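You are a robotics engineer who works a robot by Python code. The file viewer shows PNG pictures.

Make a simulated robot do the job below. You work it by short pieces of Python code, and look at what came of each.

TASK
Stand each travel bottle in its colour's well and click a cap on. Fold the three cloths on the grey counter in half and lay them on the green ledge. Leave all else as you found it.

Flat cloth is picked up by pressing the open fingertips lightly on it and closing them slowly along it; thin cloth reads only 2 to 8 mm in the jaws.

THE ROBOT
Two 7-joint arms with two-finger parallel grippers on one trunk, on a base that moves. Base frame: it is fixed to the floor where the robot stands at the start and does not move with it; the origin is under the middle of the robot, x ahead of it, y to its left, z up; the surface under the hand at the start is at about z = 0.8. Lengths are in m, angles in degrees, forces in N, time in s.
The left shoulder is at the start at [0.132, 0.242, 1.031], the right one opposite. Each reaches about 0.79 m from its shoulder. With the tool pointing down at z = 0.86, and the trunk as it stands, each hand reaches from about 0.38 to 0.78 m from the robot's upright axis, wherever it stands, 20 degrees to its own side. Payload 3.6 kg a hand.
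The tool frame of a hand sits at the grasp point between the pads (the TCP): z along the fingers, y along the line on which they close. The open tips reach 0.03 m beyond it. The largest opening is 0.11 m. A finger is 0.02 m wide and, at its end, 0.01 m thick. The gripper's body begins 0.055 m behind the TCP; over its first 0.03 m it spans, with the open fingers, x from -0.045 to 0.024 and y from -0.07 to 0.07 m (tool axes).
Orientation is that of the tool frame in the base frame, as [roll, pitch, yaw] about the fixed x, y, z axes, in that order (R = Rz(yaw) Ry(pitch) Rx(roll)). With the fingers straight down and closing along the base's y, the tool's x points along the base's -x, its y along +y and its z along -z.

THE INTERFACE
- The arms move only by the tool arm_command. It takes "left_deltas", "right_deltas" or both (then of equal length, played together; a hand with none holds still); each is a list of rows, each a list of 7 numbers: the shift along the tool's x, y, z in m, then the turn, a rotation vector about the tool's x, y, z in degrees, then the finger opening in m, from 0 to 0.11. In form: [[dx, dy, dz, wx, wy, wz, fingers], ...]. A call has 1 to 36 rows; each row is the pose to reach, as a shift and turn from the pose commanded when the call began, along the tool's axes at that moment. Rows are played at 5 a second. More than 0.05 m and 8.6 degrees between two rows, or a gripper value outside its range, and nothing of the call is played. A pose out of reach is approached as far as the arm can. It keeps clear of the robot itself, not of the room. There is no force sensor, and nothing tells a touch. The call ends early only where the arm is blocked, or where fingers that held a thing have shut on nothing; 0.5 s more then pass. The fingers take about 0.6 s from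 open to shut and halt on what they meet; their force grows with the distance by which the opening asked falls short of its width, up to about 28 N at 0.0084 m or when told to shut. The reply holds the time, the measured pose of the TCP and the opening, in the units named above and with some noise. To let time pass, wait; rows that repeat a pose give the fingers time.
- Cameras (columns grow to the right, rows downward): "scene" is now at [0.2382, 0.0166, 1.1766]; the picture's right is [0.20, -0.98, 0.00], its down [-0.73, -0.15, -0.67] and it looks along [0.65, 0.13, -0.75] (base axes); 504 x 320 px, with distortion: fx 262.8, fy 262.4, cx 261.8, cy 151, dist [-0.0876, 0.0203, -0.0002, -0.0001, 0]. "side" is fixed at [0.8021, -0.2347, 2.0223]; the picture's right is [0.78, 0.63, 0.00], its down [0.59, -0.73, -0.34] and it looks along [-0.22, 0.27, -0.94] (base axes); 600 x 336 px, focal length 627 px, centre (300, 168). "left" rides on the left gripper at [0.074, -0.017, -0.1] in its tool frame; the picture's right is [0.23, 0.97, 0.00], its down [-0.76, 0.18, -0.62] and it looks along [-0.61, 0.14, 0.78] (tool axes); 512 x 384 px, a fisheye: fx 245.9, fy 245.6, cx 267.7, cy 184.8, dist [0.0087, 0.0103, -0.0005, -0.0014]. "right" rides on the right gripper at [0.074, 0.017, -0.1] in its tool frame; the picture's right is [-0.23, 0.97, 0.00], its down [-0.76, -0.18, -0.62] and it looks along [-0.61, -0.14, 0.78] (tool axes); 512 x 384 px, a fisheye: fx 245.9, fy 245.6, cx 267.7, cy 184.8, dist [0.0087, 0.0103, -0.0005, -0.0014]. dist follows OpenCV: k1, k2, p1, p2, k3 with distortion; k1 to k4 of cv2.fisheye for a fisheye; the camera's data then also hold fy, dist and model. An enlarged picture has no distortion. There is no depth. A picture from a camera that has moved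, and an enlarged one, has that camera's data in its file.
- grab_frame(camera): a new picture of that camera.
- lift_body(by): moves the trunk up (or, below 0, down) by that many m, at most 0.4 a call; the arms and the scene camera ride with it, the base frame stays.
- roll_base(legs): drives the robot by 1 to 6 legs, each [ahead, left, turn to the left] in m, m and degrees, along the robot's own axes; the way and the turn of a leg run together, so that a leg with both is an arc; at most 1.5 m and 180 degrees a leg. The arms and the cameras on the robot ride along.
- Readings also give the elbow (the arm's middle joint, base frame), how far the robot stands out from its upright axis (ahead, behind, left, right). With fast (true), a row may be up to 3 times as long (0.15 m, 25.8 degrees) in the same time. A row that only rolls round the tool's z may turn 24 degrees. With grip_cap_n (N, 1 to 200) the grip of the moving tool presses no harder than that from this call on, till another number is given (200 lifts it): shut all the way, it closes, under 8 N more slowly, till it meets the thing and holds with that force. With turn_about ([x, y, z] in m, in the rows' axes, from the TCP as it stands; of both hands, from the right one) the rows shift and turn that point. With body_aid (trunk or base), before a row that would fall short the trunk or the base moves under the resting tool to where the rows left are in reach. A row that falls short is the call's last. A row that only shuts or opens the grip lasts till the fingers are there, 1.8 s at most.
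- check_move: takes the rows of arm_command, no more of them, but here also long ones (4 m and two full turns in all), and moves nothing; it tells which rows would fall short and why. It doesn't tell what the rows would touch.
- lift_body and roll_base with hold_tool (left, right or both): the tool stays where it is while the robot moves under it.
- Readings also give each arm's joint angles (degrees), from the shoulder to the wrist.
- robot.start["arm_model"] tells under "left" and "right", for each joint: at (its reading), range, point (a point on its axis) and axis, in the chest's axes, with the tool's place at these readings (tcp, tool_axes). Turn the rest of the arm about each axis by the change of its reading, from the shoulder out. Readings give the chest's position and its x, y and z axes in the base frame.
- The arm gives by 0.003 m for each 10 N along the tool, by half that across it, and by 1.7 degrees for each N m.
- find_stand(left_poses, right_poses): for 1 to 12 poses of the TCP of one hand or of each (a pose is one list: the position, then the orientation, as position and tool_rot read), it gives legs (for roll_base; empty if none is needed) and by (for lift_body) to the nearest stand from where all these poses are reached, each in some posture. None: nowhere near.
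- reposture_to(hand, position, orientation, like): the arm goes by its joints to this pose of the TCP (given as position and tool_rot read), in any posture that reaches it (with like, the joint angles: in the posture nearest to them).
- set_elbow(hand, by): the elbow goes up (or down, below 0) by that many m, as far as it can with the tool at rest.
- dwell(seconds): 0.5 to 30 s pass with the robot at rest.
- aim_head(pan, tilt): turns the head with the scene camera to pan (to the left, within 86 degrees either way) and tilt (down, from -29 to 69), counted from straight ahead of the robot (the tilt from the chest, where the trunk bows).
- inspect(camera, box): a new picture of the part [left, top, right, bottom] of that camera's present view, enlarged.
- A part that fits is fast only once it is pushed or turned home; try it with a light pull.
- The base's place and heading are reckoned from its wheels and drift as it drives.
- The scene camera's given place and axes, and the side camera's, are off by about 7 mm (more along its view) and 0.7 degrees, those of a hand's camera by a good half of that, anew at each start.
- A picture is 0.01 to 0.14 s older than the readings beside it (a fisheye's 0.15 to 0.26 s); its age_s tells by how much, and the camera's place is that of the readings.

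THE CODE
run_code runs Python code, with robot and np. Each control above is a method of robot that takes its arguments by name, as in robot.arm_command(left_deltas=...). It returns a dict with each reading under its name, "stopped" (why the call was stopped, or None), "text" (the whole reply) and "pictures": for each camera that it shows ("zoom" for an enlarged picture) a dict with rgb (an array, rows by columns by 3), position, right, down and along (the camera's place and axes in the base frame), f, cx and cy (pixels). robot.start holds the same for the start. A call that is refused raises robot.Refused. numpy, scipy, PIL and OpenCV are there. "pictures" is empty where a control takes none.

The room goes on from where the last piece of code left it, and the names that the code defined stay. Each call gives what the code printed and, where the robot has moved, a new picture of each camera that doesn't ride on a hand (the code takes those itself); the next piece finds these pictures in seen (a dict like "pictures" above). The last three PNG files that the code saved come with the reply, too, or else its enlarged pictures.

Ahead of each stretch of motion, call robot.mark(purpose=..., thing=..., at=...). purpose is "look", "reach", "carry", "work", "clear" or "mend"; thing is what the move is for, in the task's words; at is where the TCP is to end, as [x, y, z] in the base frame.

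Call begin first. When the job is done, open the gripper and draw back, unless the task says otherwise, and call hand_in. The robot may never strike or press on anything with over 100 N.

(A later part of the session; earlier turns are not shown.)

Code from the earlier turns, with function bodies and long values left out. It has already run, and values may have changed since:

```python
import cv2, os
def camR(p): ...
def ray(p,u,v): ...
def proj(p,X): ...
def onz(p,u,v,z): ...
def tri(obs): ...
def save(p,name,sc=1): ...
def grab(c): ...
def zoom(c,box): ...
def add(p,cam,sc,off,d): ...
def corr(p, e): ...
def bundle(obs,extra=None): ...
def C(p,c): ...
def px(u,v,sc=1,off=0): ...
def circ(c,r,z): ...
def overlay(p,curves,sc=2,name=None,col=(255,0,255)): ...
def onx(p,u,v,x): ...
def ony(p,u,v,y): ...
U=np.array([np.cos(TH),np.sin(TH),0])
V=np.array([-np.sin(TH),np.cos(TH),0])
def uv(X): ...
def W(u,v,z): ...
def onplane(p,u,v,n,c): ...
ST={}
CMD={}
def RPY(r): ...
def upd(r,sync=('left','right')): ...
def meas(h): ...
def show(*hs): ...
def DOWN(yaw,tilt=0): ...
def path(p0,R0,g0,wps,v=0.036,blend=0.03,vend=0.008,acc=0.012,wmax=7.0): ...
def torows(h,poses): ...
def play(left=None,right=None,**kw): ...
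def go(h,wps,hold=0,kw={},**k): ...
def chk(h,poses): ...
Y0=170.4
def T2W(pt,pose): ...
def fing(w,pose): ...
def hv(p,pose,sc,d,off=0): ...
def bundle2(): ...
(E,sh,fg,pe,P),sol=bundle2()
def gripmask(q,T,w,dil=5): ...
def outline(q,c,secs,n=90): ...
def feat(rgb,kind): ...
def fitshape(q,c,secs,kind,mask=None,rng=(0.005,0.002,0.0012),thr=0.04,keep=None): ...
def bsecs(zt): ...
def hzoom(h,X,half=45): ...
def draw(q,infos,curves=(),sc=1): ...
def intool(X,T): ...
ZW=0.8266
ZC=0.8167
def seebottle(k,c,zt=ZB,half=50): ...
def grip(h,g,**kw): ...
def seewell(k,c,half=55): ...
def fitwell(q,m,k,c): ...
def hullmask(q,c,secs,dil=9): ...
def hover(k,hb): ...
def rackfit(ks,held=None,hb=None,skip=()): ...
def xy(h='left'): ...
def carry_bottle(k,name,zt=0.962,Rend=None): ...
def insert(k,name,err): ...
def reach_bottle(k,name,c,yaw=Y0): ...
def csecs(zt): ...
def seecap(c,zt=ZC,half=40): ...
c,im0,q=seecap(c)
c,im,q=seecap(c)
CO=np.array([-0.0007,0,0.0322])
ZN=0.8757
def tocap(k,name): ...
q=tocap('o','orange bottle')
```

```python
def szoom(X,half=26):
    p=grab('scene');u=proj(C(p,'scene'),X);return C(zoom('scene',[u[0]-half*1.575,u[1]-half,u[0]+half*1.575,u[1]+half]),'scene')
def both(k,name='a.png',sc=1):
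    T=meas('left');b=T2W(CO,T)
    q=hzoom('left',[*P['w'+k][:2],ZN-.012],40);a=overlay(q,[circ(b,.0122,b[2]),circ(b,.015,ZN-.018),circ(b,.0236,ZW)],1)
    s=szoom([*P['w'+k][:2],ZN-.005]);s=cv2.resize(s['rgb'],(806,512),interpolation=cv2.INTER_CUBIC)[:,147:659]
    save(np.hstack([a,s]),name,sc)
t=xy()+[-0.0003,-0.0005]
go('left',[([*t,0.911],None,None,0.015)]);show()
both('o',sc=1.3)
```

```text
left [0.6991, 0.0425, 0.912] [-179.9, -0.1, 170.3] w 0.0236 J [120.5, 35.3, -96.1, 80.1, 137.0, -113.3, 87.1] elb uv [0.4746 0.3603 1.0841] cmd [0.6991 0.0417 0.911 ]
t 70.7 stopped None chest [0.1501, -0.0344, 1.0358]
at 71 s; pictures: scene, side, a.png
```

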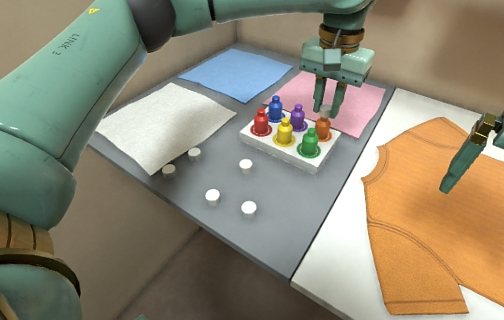

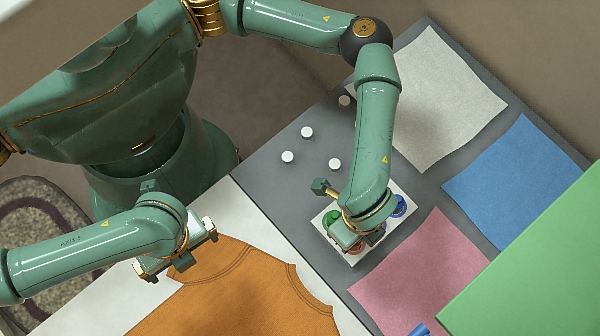

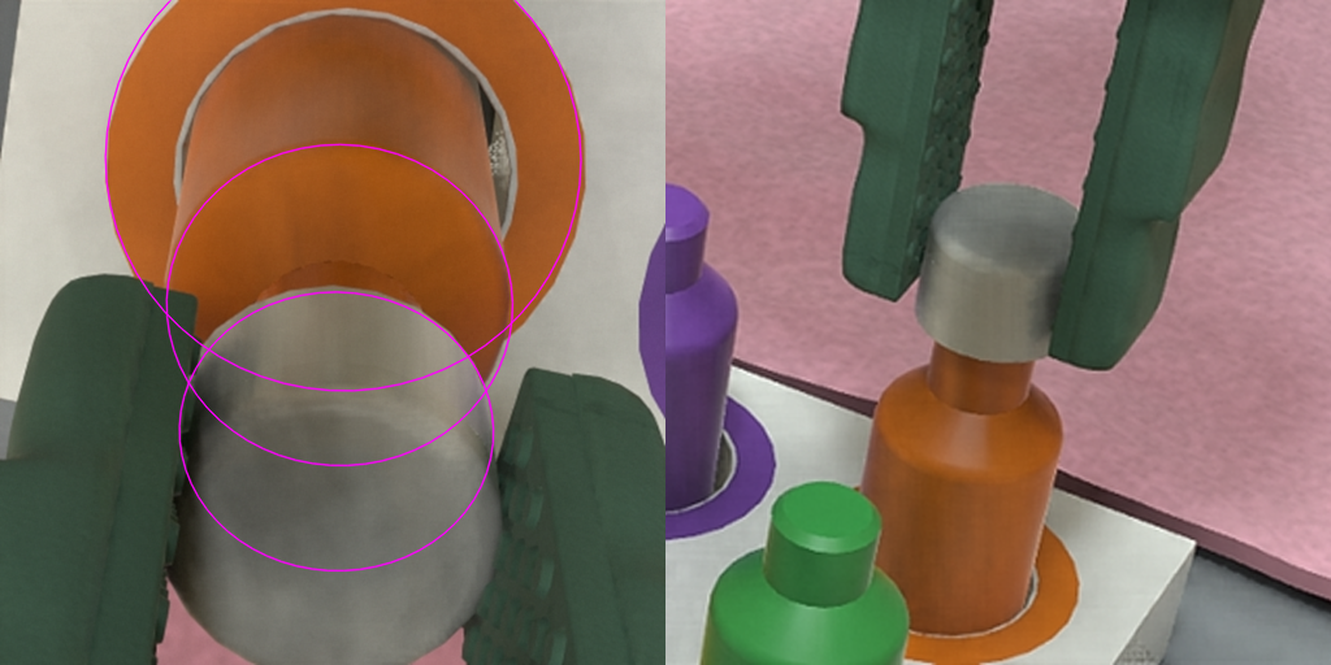

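```python
robot.mark(purpose='work',thing='cap on the orange bottle',at=[*xy(),0.896])
go('left',[([*xy(),0.888],None,None,0.005)]);show()
both('o',sc=1.3)
```

```text
left [0.6983, 0.0425, 0.8991] [-179.9, 0.6, 170.3] w 0.0236 J [118.6, 35.8, -95.8, 81.0, 134.1, -111.3, 86.4] elb uv [0.4753 0.3622 1.076 ] cmd [0.6991 0.0417 0.888 ]
t 72.0 stopped None chest [0.1484, -0.0346, 1.0363]
at 72 s; pictures: scene, side, a.png
```

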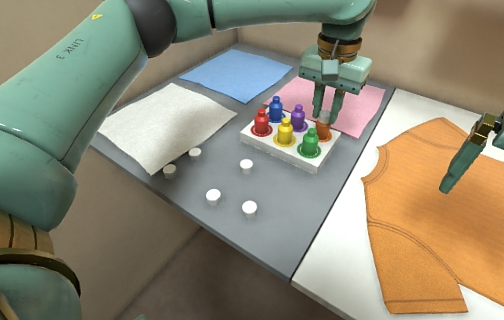

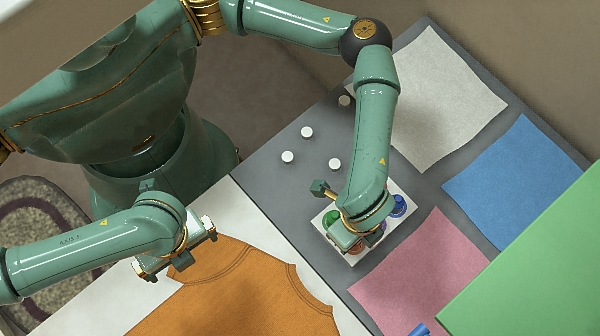

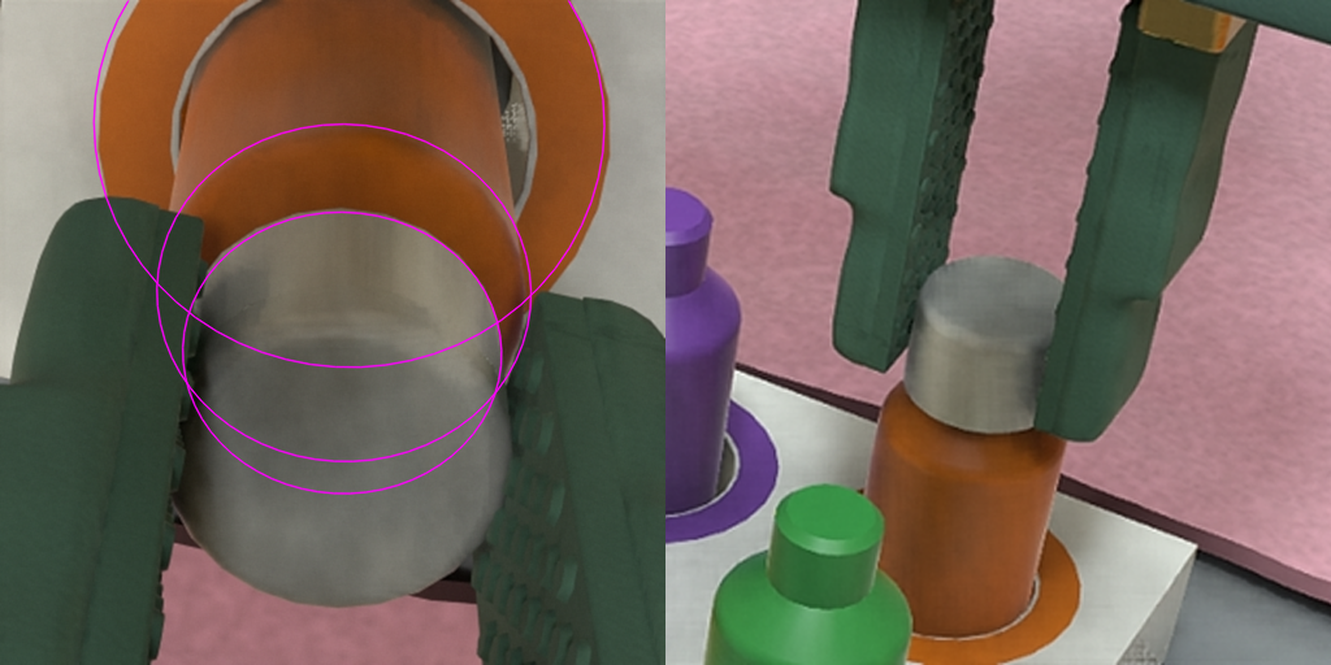

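```python
go('left',[([*xy(),0.907],None,None,0.008)]);show()
both('o',sc=1.3)
```

```text
left [0.6983, 0.0421, 0.9074] [-180.0, -0.1, 170.3] w 0.0236 J [120.0, 35.4, -96.1, 80.4, 136.4, -112.9, 87.1] elb uv [0.4755 0.3603 1.082 ] cmd [0.6991 0.0417 0.907 ]
t 72.9 stopped None chest [0.1502, -0.0346, 1.0357]
at 73 s; pictures: scene, side, a.png
```

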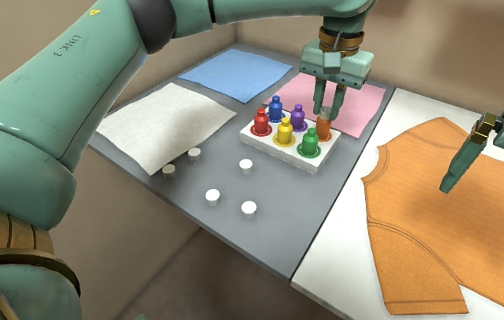

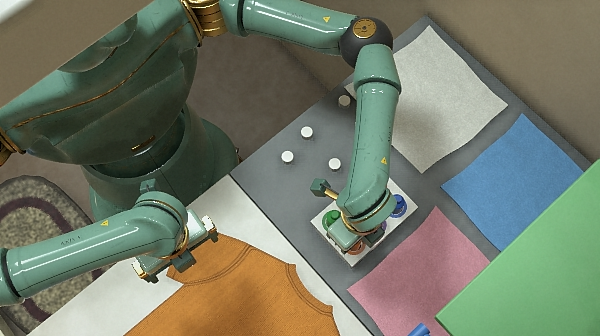

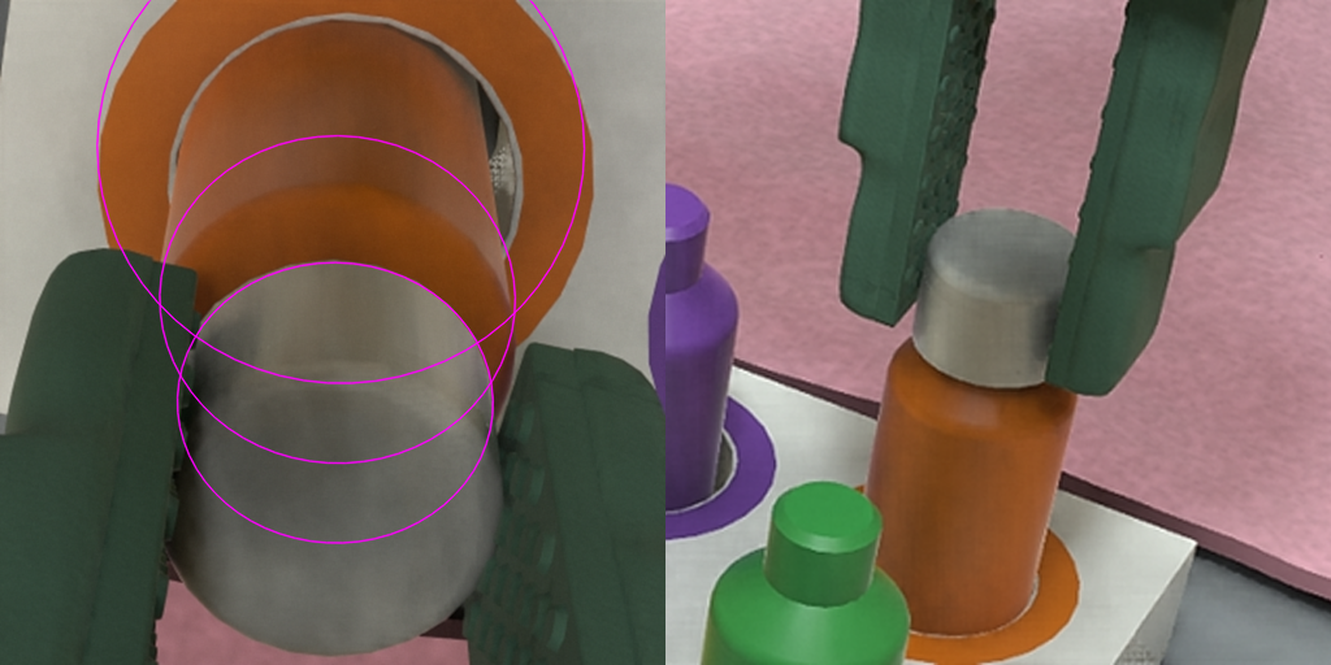

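```python
def release_cap(name):
    robot.mark(purpose='clear',thing='cap on the '+name,at=[*xy(),0.93])
    go('left',[([*xy(),0.8985],None,None,0.008)]);grip('left',0.04)
def fetch_cap(cn,yaw=Y0,w=0.042):
    c=P[cn][:2]
    robot.mark(purpose='reach',thing='cap',at=[*c,0.834])
    go('left',[([*xy(),0.932],None,None),([*c,0.925],DOWN(yaw),w),([*c,0.858],None,None,0.025)],blend=0.02)
    assert not ST['stopped']
    c2,im0,q=seecap(c)
    if np.linalg.norm(c2-c)>0.005: save(im0,'b.png');raise Exception('cap is elsewhere')
    go('left',[([*c2,0.8335],None,None,0.015)])
    grip('left',0.0,grip_cap_n=22);show()
    assert 0.021<ST['left_grip_width']<0.026
    T=meas('left');c3,im,q=seecap(c2);CO[0]=intool([*c3,ZC],T)[0]+0.0006
    save(np.hstack([im0,im]),'b.png',0.6)
def hover_cap(k,name):
    R=DOWN(Y0);t=P['w'+k][:2]-R.apply(CO)[:2]
    robot.mark(purpose='carry',thing='cap for the '+name,at=[*t,0.899])
    go('left',[([*xy(),0.94],None,None),([*t,0.945],R,None),([*t,0.9115],None,None,0.016)],blend=0.025);show()
    both(k,sc=1.1)
release_cap('orange bottle')
fetch_cap('c2')
hover_cap('p','purple bottle')
```

```text
cap [0.4807 0.1062] in tool [ 0.001  -0.0006  0.0416] 90 -0.19 0.09
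left [0.4805, 0.1067, 0.8347] [180.0, 0.0, 170.2] w 0.0243 J [119.8, 59.8, -103.8, 139.3, 121.7, -100.1, 115.0] elb uv [0.3977 0.4669 1.0591] cmd [0.4807 0.1062 0.8335]
t 79.0 stopped None chest [0.1502, -0.0346, 1.0358]
cap [0.4833 0.1063] in tool [-0.0028  0.0001  0.018 ] 57 0.14 0.07
left [0.7075, 0.0992, 0.9126] [179.9, 0.1, 170.4] w 0.0243 J [121.1, 42.9, -96.6, 82.4, 136.6, -114.3, 82.4] elb uv [0.4553 0.3964 1.0819] cmd [0.7079 0.0987 0.9115]
t 82.2 stopped None chest [0.1503, -0.0346, 1.0358]
at 82 s; pictures: scene, side, b.png, a.png
```

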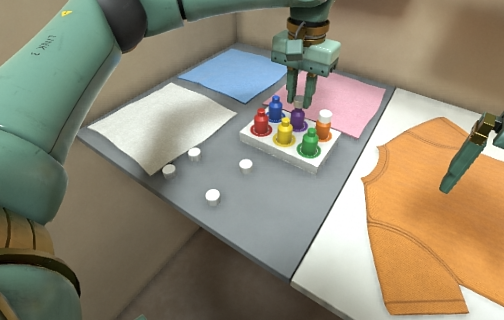

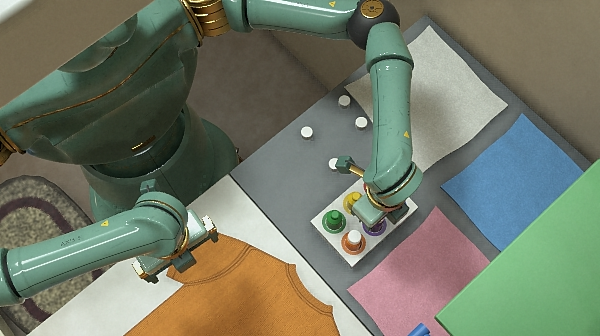

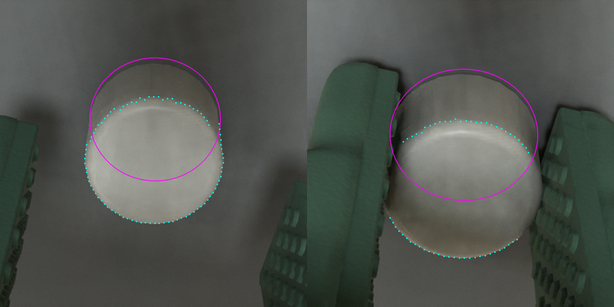

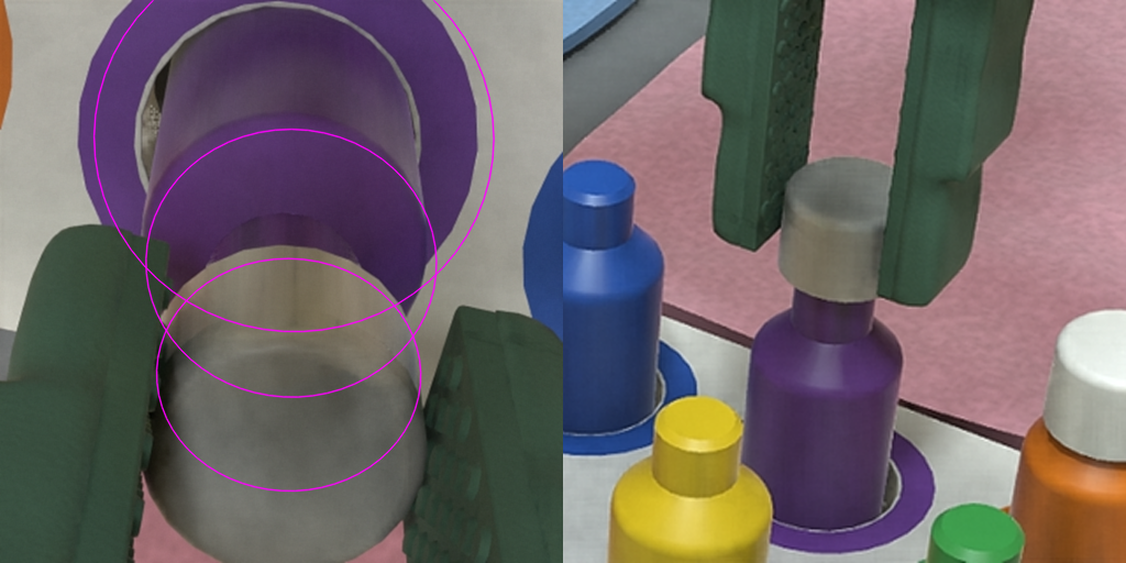

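```python
def press(k,name,d=(0,0),zp=0.888):
    t=xy()+d[0]*U[:2]+d[1]*V[:2]
    robot.mark(purpose='work',thing='cap on the '+name,at=[*t,0.899])
    go('left',[([*t,0.9095],None,None,0.005),([*t,zp],None,None,0.006)],blend=0.001);show()
    z1=ST['left_position'][2];s1=szoom([*P['w'+k][:2],ZN-.005])
    go('left',[([*t,z1+0.007],None,None,0.008)]);print('pull',ST['left_position'],ST['left_grip_width'])
    s2=szoom([*P['w'+k][:2],ZN-.005]);save(np.hstack([s1['rgb'][:,92:412],s2['rgb'][:,92:412]]),'a.png',1.6)
press('p','purple bottle',(0,-0.0005))
```

```text
left [0.7069, 0.0981, 0.8994] [180.0, 0.7, 170.3] w 0.0247 J [119.1, 43.3, -96.1, 83.1, 133.8, -112.0, 81.5] elb uv [0.4561 0.3986 1.0731] cmd [0.7078 0.0982 0.888 ]
t 83.7 stopped None chest [0.1486, -0.0348, 1.0363]
pull [0.7067, 0.0981, 0.9072] 0.0243
at 85 s; pictures: scene, side, a.png
```

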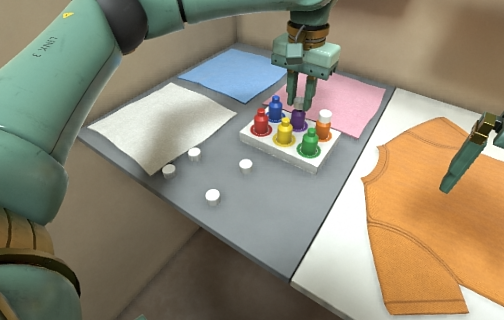

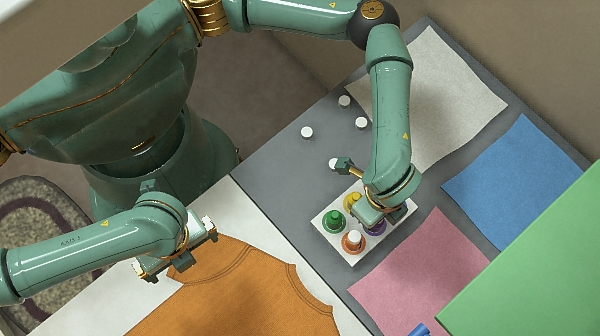

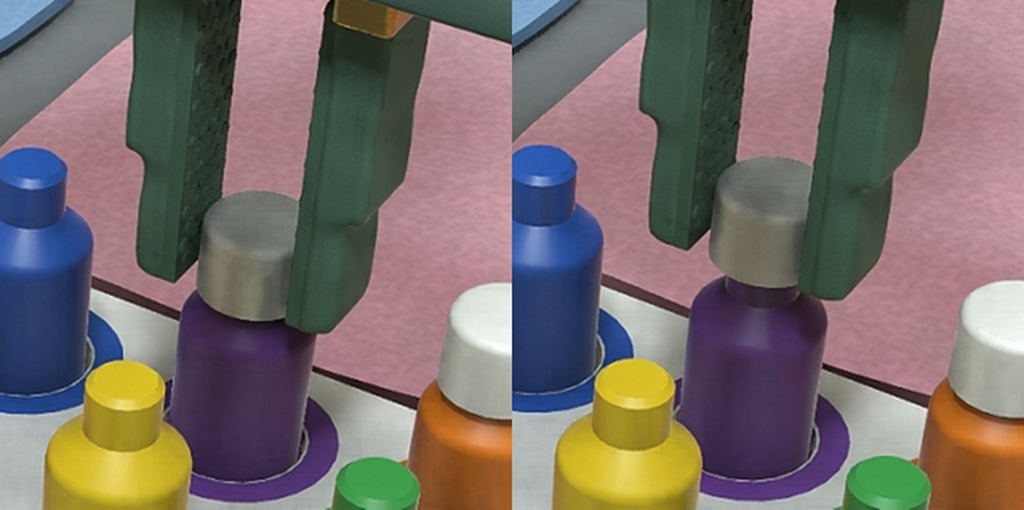

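```python
robot.mark(purpose='mend',thing='cap on the purple bottle',at=[*xy(),0.899])
go('left',[([*xy(),0.914],None,None,0.008)]);show()
both('p',sc=1.4)
T=meas('left');b=T2W(CO,T)
q=hzoom('left',T2W([0,0,.024],T),30)
overlay(q,[circ(b,.0122,b[2]),circ(b,.0122,b[2]+.014)],1.5,'b.png')
Rz=zoom('right',[380,120,512,260]);save(Rz,'c.png',1)
```

```text
left [0.7072, 0.0983, 0.9151] [179.9, 0.1, 170.3] w 0.0243 J [121.4, 42.7, -96.6, 82.2, 136.9, -114.7, 82.6] elb uv [0.4553 0.3965 1.0829] cmd [0.7078 0.0982 0.914 ]
t 85.2 stopped None chest [0.1502, -0.0344, 1.0358]
at 85 s; pictures: scene, side, a.png, b.png, c.png
```

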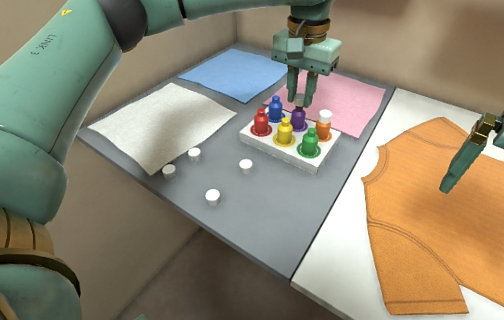

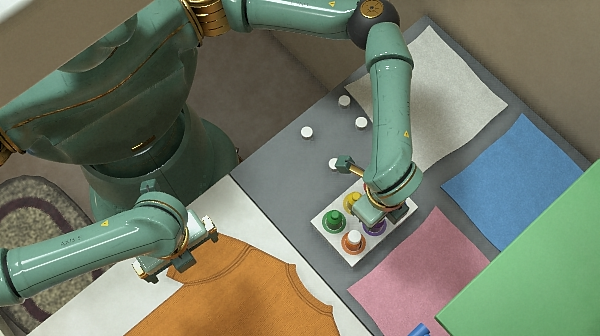

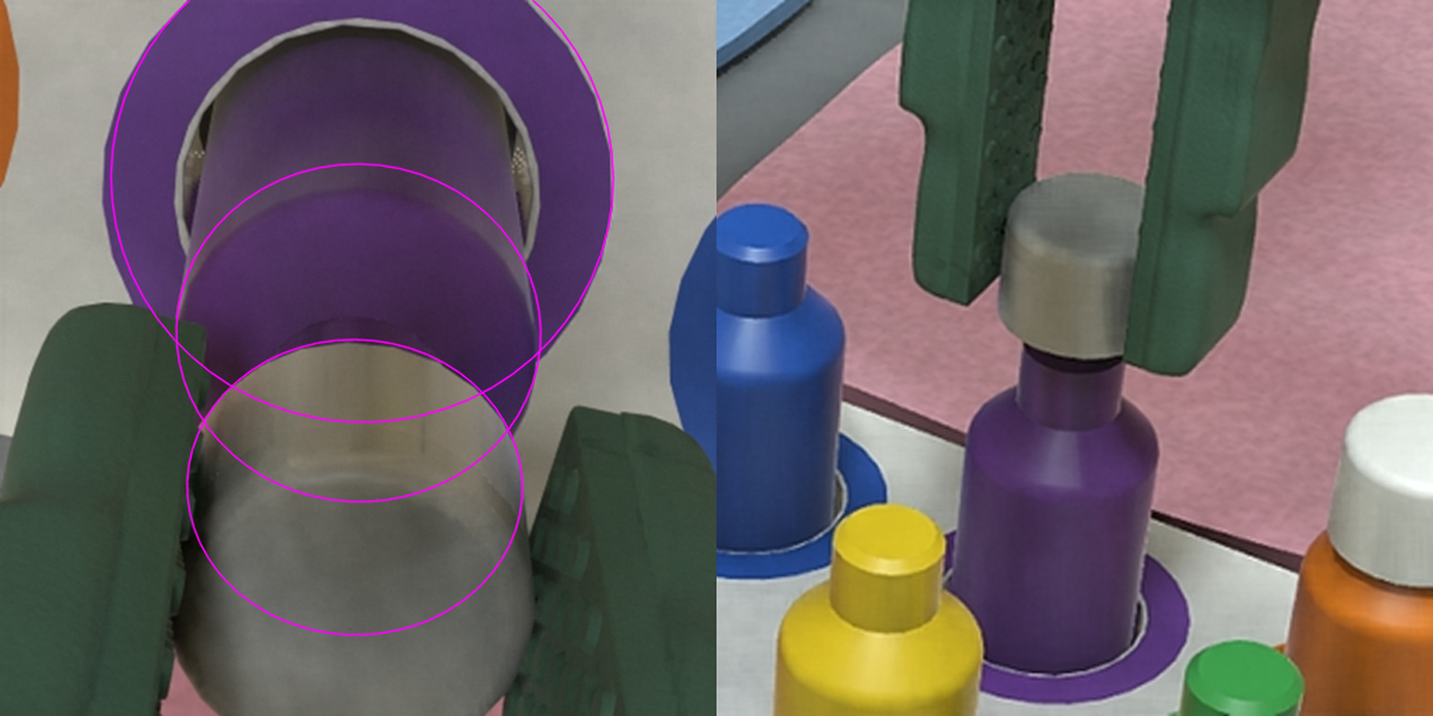

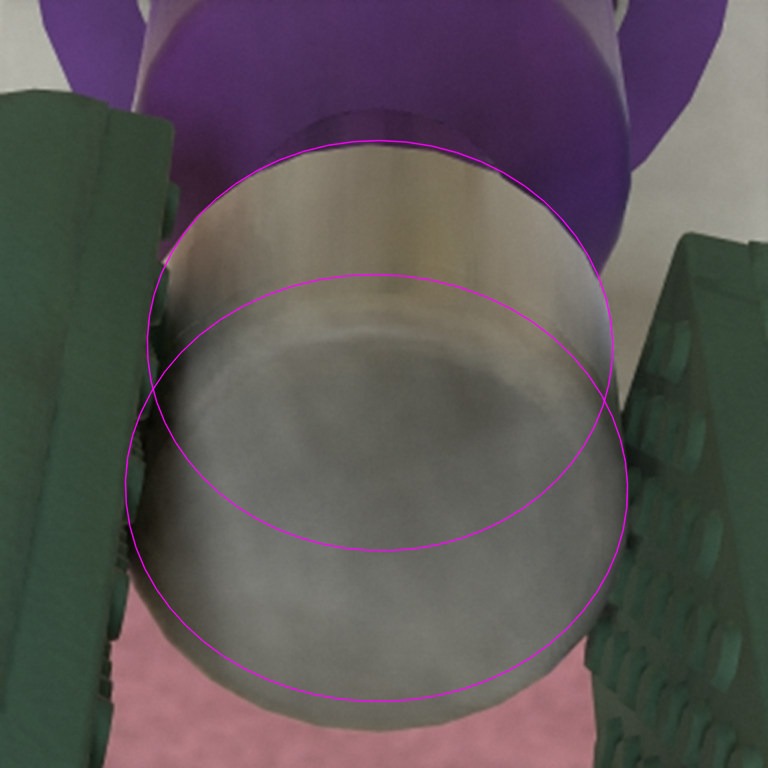

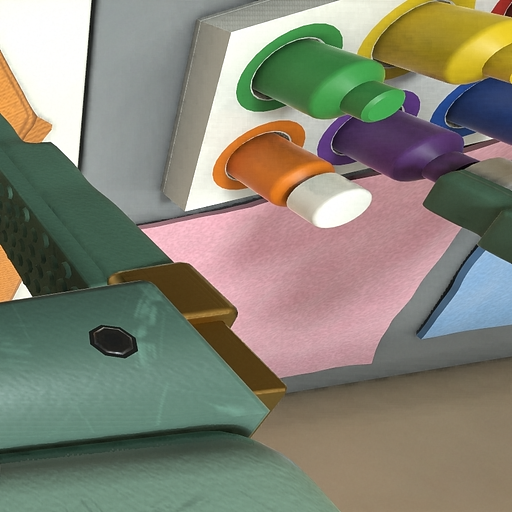

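```python
def press(k,name,d=(0,0),zp=0.885,purpose='work'):
    t=xy()+d[0]*U[:2]+d[1]*V[:2]
    robot.mark(purpose=purpose,thing='cap on the '+name,at=[*t,0.899])
    go('left',[([*t,0.9095],None,None,0.005),([*t,zp],None,None,0.006)],blend=0.001,kw=dict(grip_cap_n=200));show()
    z1=ST['left_position'][2];s1=szoom([*P['w'+k][:2],ZN-.005])
    go('left',[([*t,z1+0.007],None,None,0.008)]);print('pull',ST['left_position'],ST['left_grip_width'])
    s2=szoom([*P['w'+k][:2],ZN-.005]);save(np.hstack([s1['rgb'][:,92:412],s2['rgb'][:,92:412]]),'a.png',1.6)
press('p','purple bottle',(0.001,0),purpose='mend')
```

```text
left [0.7077, 0.0976, 0.8987] [-179.9, 0.8, 170.3] w 0.0243 J [118.8, 43.2, -95.9, 82.9, 133.5, -111.9, 81.3] elb uv [0.4563 0.3977 1.073 ] cmd [0.7088 0.0981 0.885 ]
t 86.8 stopped None chest [0.1481, -0.0347, 1.0364]
pull [0.7084, 0.0984, 0.9063] 0.0239
at 88 s; pictures: scene, side, a.png
```

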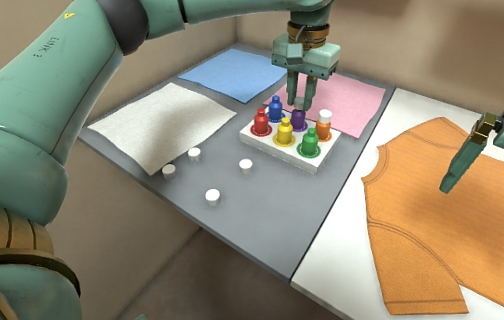

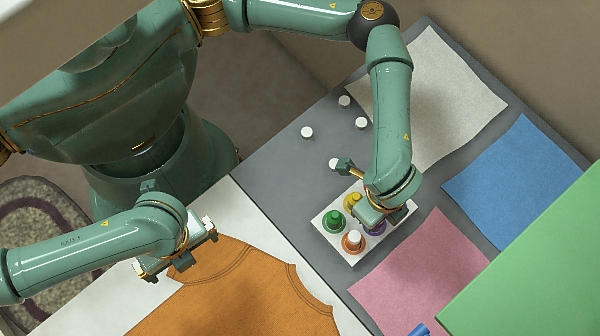

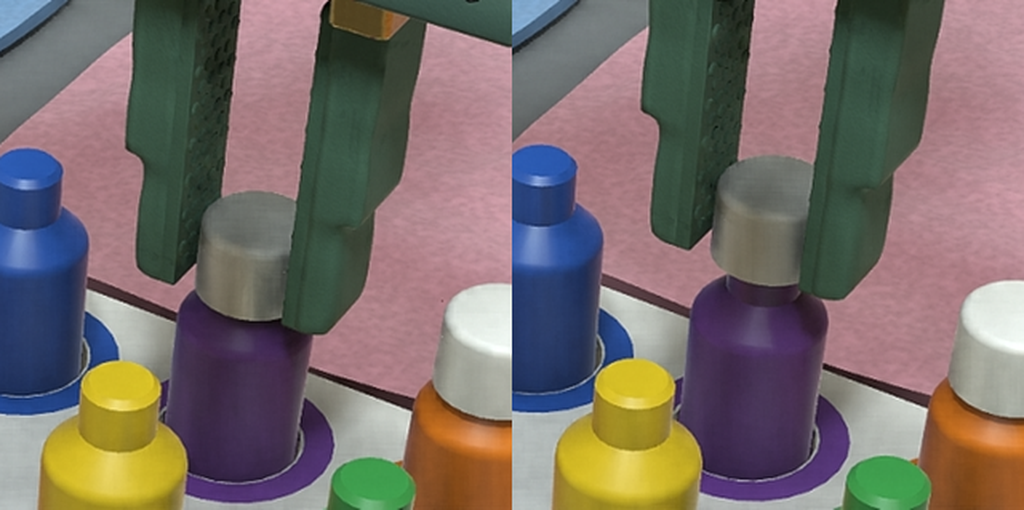

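```python
import shutil;shutil.copy('a.png','press2.png')
so=szoom([*P['wo'][:2],ZN-.005],17);sp=szoom([*P['wp'][:2],ZN-.005],17)
def model(c,zt,zc=None):
    cur=[circ(c,.015,zt-.018),circ(c,.008,zt-.012)]
    if zc is not None: cur+=[circ(c,.0122,zc),circ(c,.0122,zc+.0145)]
    return cur
save(np.hstack([so['rgb'][:,92:412],sp['rgb'][:,92:412]]),'a.png',2.2)
qh=hzoom('left',[*P['wp'][:2],ZN-.01],95);save(qh,'b.png',1.8)
print(so['f'],so['position'])
```

```text
2400.8 [ 0.2652 -0.0092  1.1796]
at 88 s; pictures: press2.png, a.png, b.png
```

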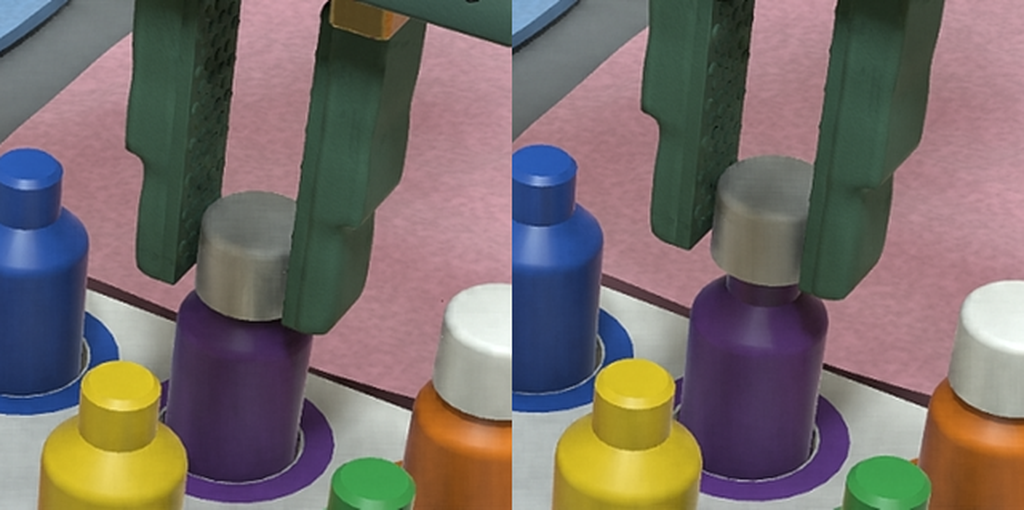

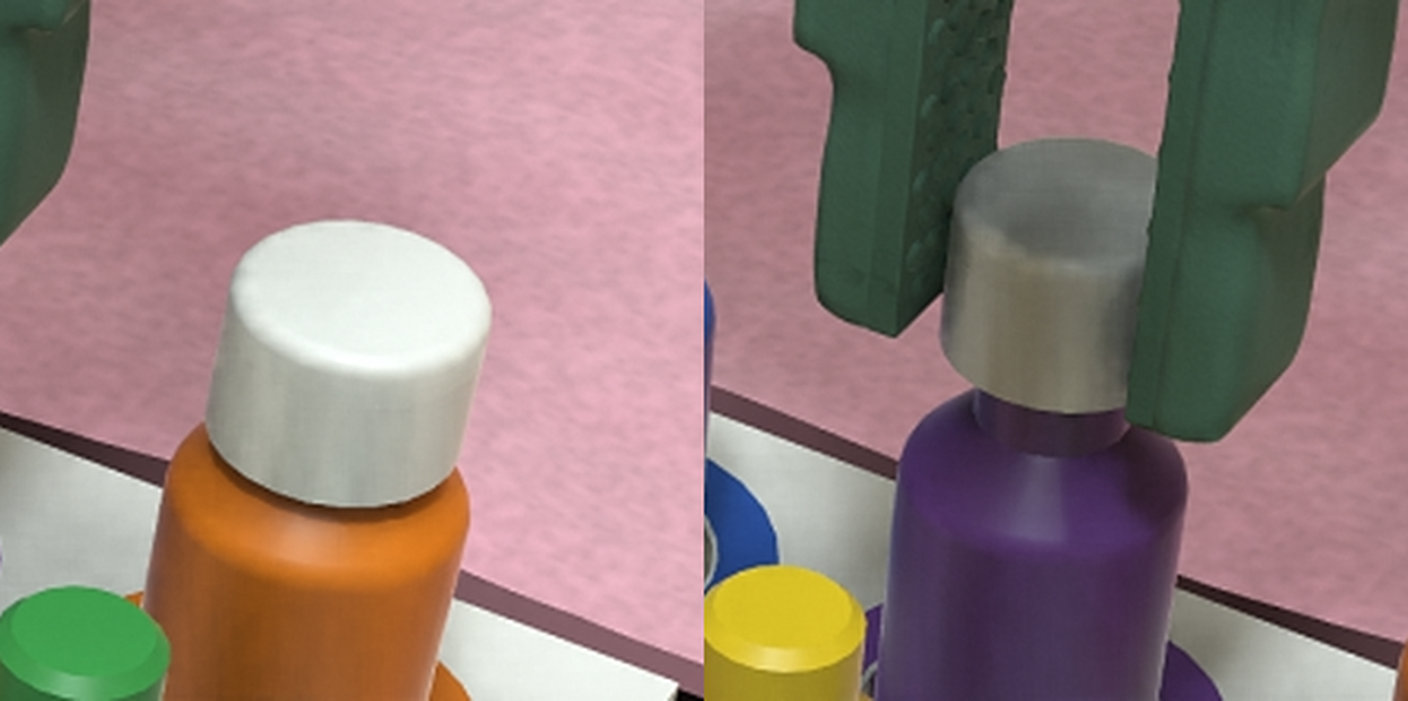

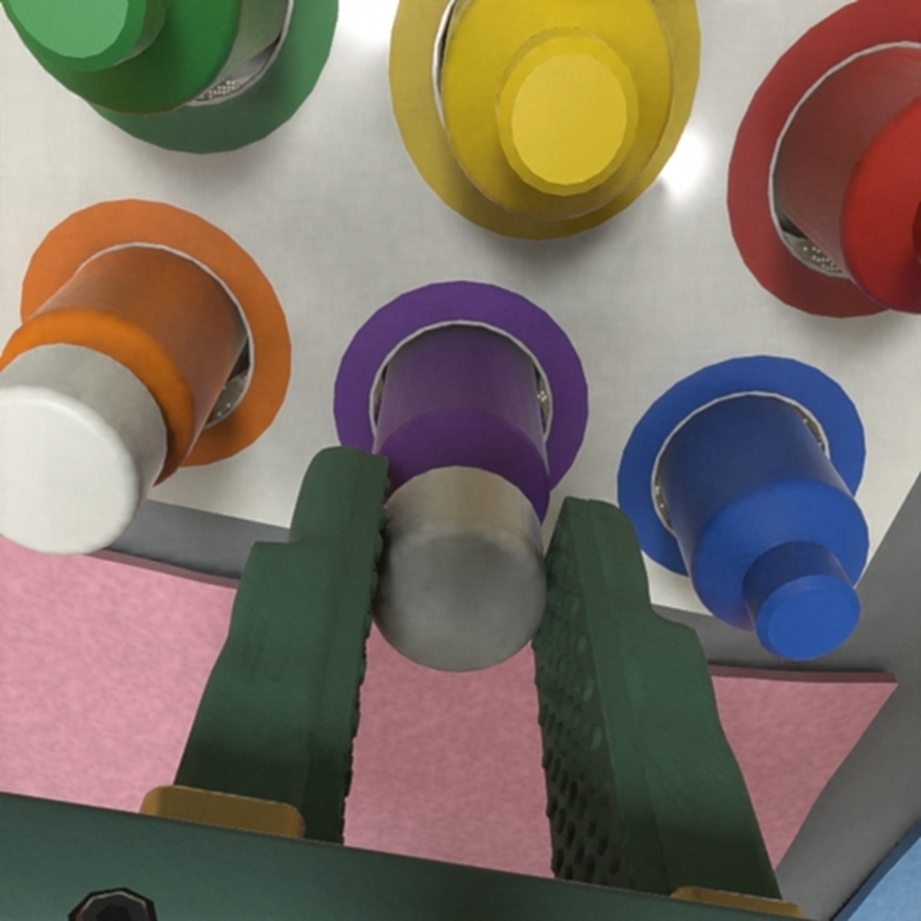

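```python
robot.mark(purpose='mend',thing='cap on the purple bottle',at=[*xy(),0.899])
go('left',[([*xy(),0.935],None,None,0.015)])
go('left',[([*xy(),0.9115],None,None,0.012)])
both('p','b.png',1.0)
press('p','purple bottle',(0,0),zp=0.882,purpose='mend')
```

```text
left [0.7076, 0.0979, 0.8955] [180.0, 0.8, 170.3] w 0.0243 J [118.4, 43.3, -95.8, 83.1, 133.0, -111.6, 81.3] elb uv [0.456  0.3986 1.071 ] cmd [0.7088 0.0981 0.882 ]
t 91.4 stopped None chest [0.1482, -0.0348, 1.0365]
pull [0.7078, 0.0982, 0.9034] 0.0239
at 92 s; pictures: scene, side, b.png, a.png
```

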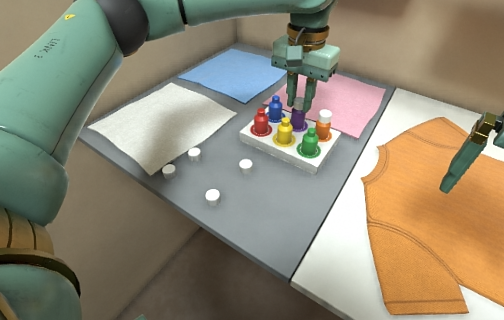

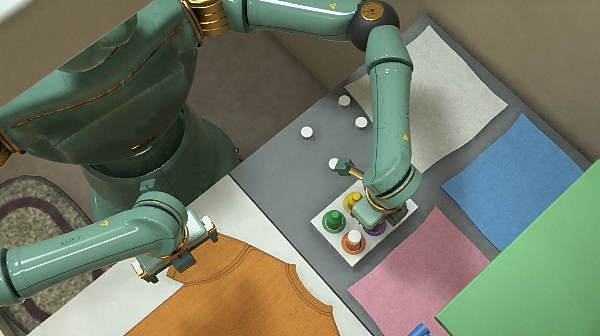

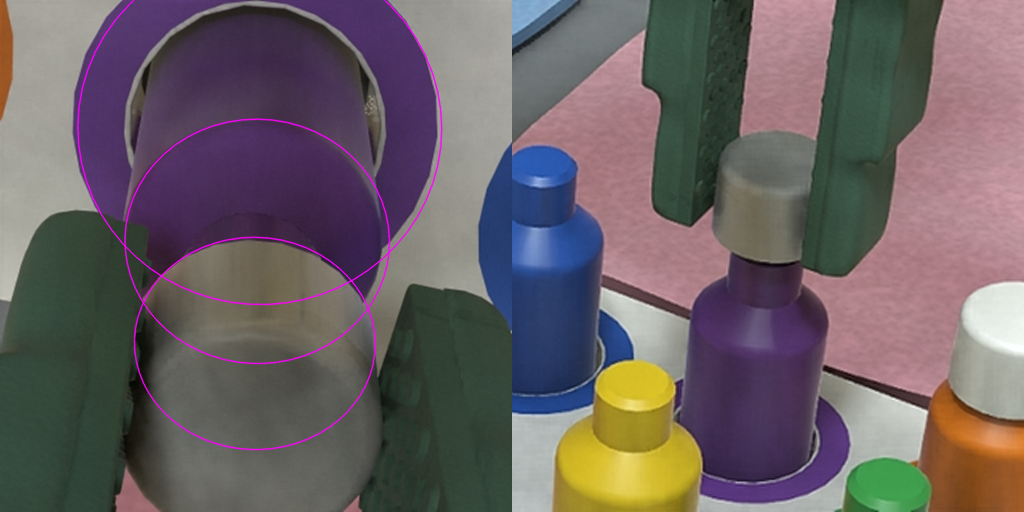

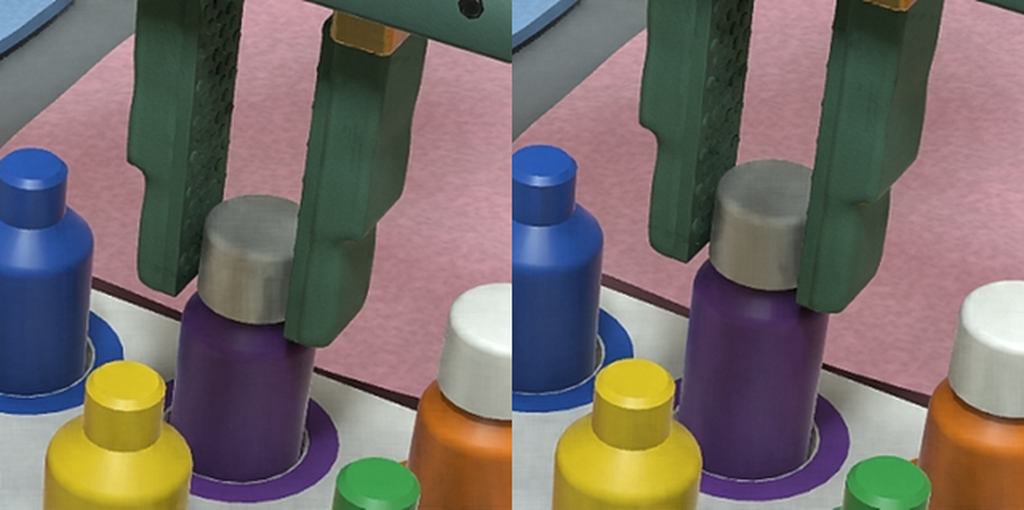

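```python
def release_cap(name):
    robot.mark(purpose='clear',thing='cap on the '+name,at=[*xy(),0.93])
    go('left',[([*xy(),CMD['left'][0][2]-0.0075],None,None,0.008)]);grip('left',0.04)
release_cap('purple bottle')
P['c3'][0]-=0.0003
fetch_cap('c3')
hover_cap('b','blue bottle')
```

```text
cap [0.4792 0.174 ] in tool [ 0.0001 -0.0005  0.0425] 90 -0.03 0.06
left [0.4784, 0.1743, 0.8344] [-179.9, 0.0, 170.3] w 0.0236 J [120.0, 76.4, -103.9, 142.7, 122.4, -104.2, 104.1] elb uv [0.3237 0.5151 1.0441] cmd [0.4792 0.174  0.8335]
t 98.4 stopped None chest [0.15, -0.0343, 1.0358]
cap [0.4788 0.1741] in tool [-0.0005 -0.0001  0.0177] 56 0.11 0.06
left [0.7198, 0.1534, 0.9127] [-180.0, 0.0, 170.3] w 0.0236 J [119.4, 48.7, -94.2, 80.6, 136.0, -117.3, 76.8] elb uv [0.4387 0.4219 1.0731] cmd [0.72   0.1529 0.9115]
t 101.7 stopped None chest [0.1497, -0.0344, 1.0369]
at 102 s; pictures: scene, side, b.png, a.png
```

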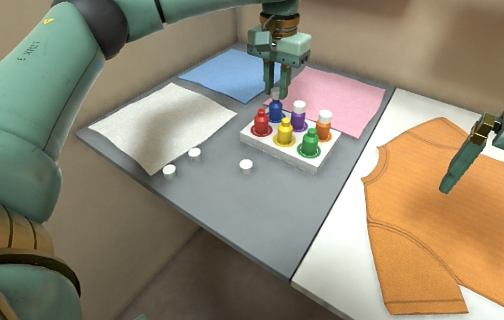

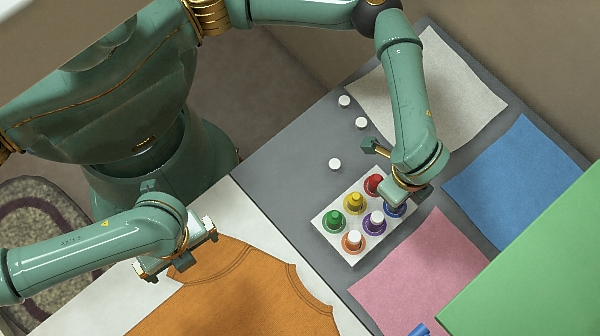

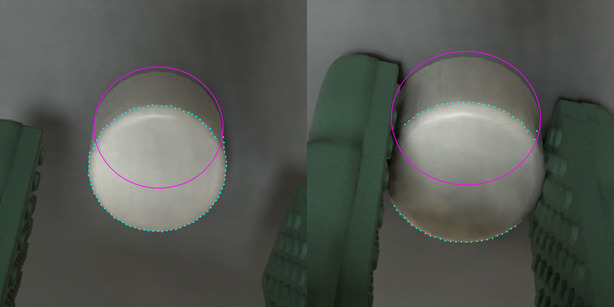

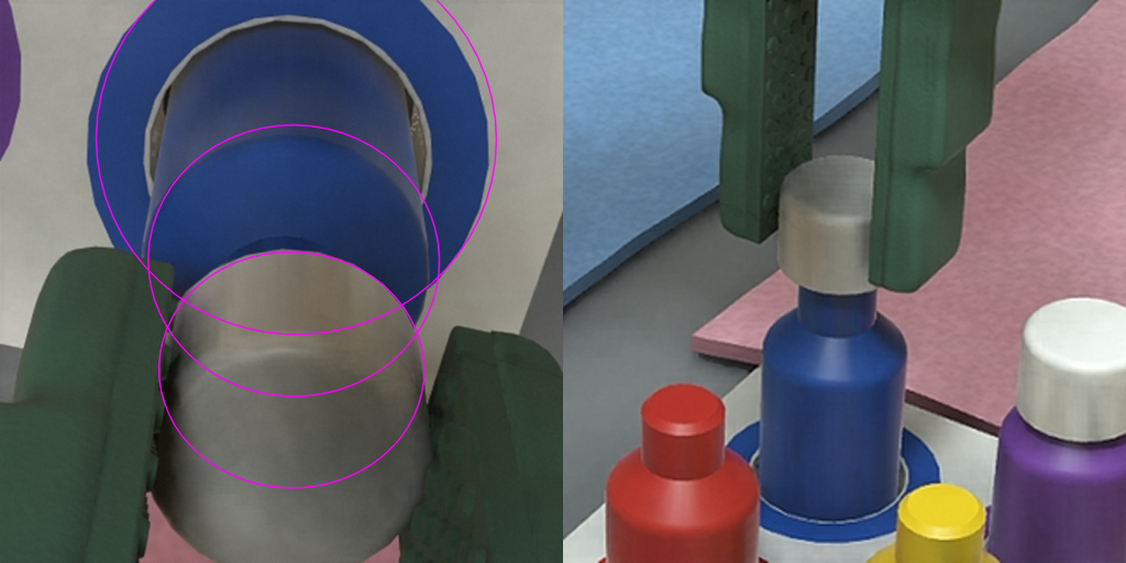

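```python
press('b','blue bottle',(0.0011,-0.0008),zp=0.885)
```

```text
left [0.7194, 0.1523, 0.9] [179.9, 0.6, 170.3] w 0.0236 J [117.2, 48.8, -93.6, 81.0, 133.2, -114.9, 75.6] elb uv [0.4386 0.4232 1.0651] cmd [0.721  0.1519 0.885 ]
t 102.9 stopped None chest [0.1471, -0.0347, 1.0376]
pull [0.7203, 0.153, 0.9085] 0.0236
at 104 s; pictures: scene, side, a.png
```

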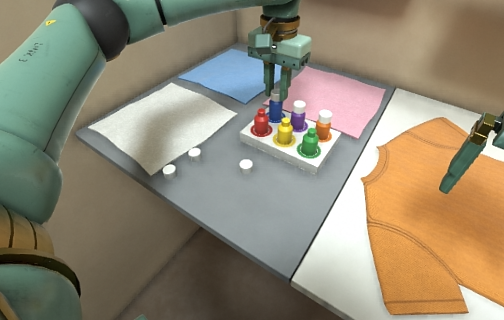

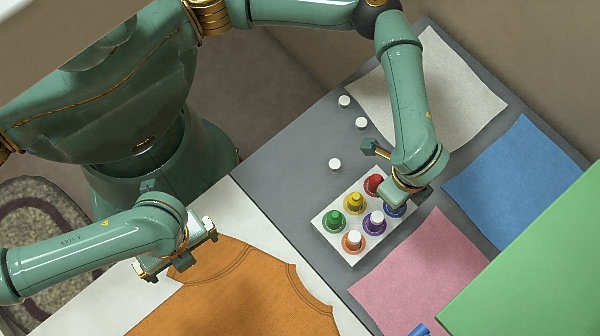

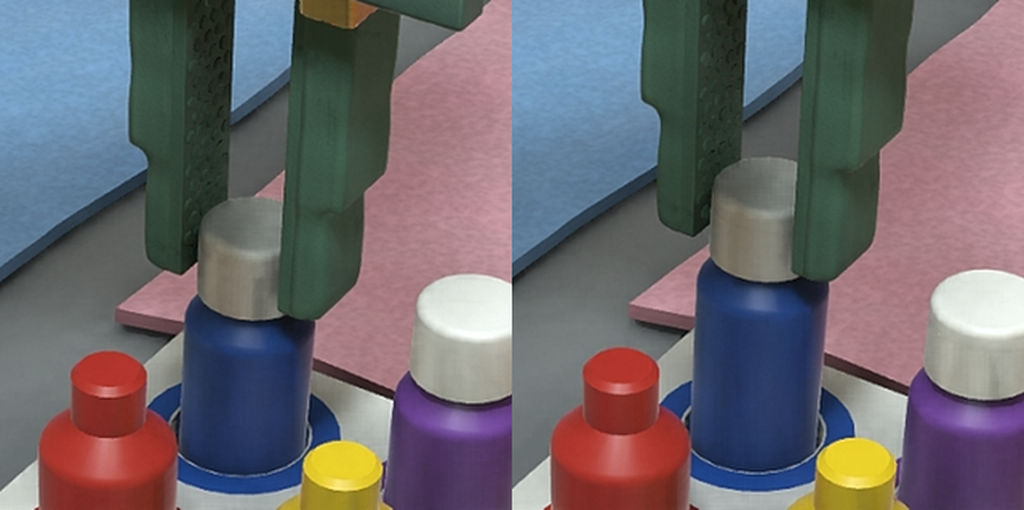

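```python
release_cap('blue bottle')
fetch_cap('c6')
hover_cap('g','green bottle')
```

```text
cap [0.5656 0.1526] in tool [ 0.0014 -0.0021  0.0423] 90 -0.39 0.06
left [0.5652, 0.1537, 0.8343] [179.9, 0.2, 170.2] w 0.0236 J [114.6, 66.1, -98.6, 123.5, 123.2, -104.3, 95.3] elb uv [0.3728 0.4878 1.043 ] cmd [0.5656 0.1526 0.8335]
t 109.2 stopped None chest [0.1497, -0.0343, 1.0369]
cap [0.5676 0.152 ] in tool [-0.0026 -0.0013  0.0176] 16 0.06 0.12
left [0.6426, 0.0523, 0.9121] [-179.9, -0.1, 170.2] w 0.0236 J [121.5, 42.3, -95.3, 97.1, 137.2, -112.8, 96.9] elb uv [0.4557 0.3937 1.0862] cmd [0.6432 0.0521 0.9115]
t 111.8 stopped None chest [0.1498, -0.0344, 1.0369]
at 112 s; pictures: scene, side, b.png, a.png
```

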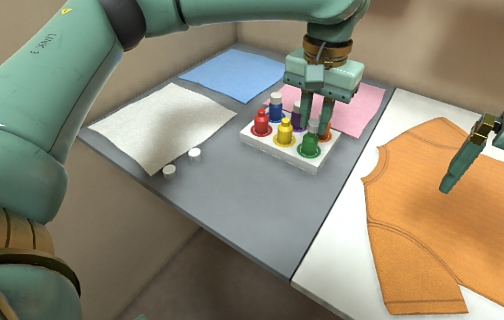

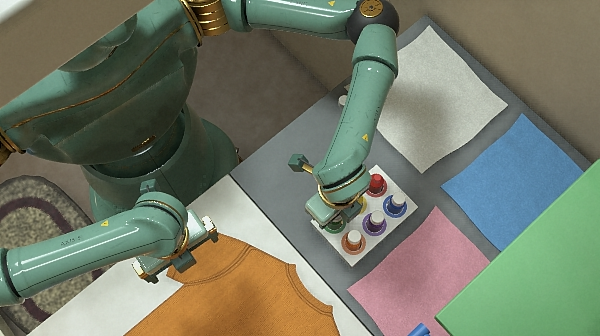

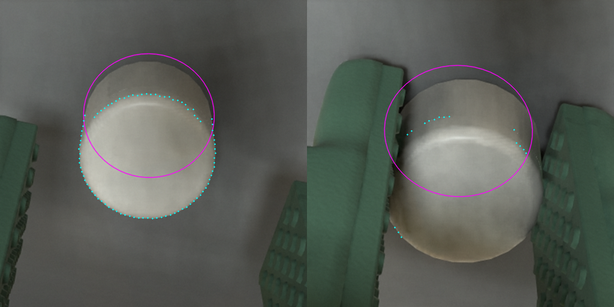

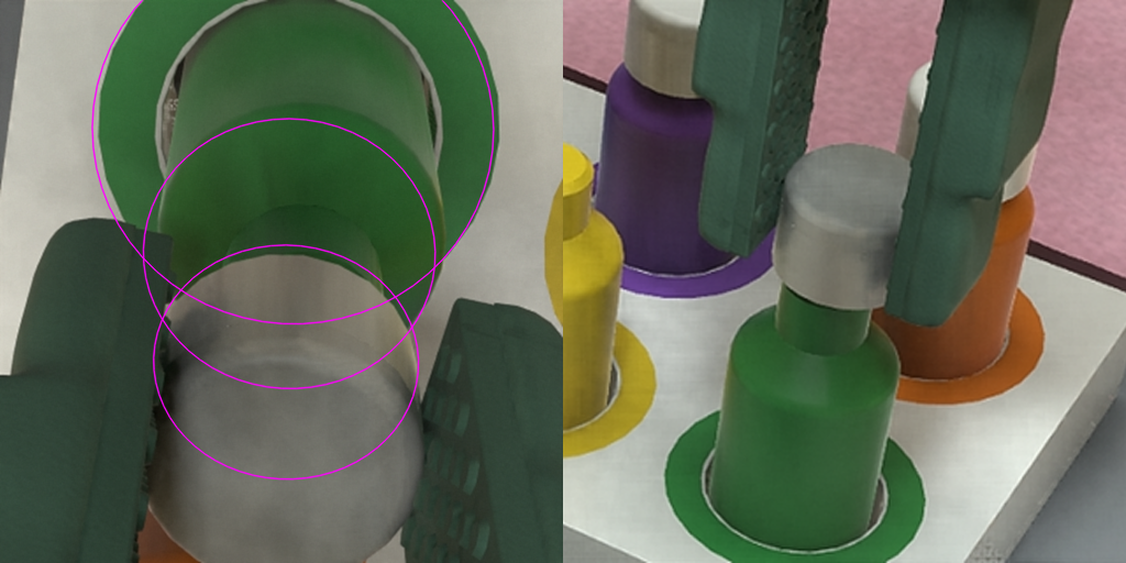

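```python
CO[0]-=0.0011
t=xy()-0.0025*U[:2]+0.0012*V[:2]
go('left',[([*t,0.9105],None,None,0.005)]);show();both('g',sc=1.1)
```

```text
left [0.6408, 0.0546, 0.9114] [-179.9, -0.1, 170.3] w 0.0236 J [121.5, 42.8, -95.4, 97.8, 137.1, -112.7, 97.1] elb uv [0.4543 0.3964 1.085 ] cmd [0.641  0.0537 0.9105]
t 112.5 stopped None chest [0.1498, -0.0344, 1.0369]
at 112 s; pictures: scene, side, a.png
```

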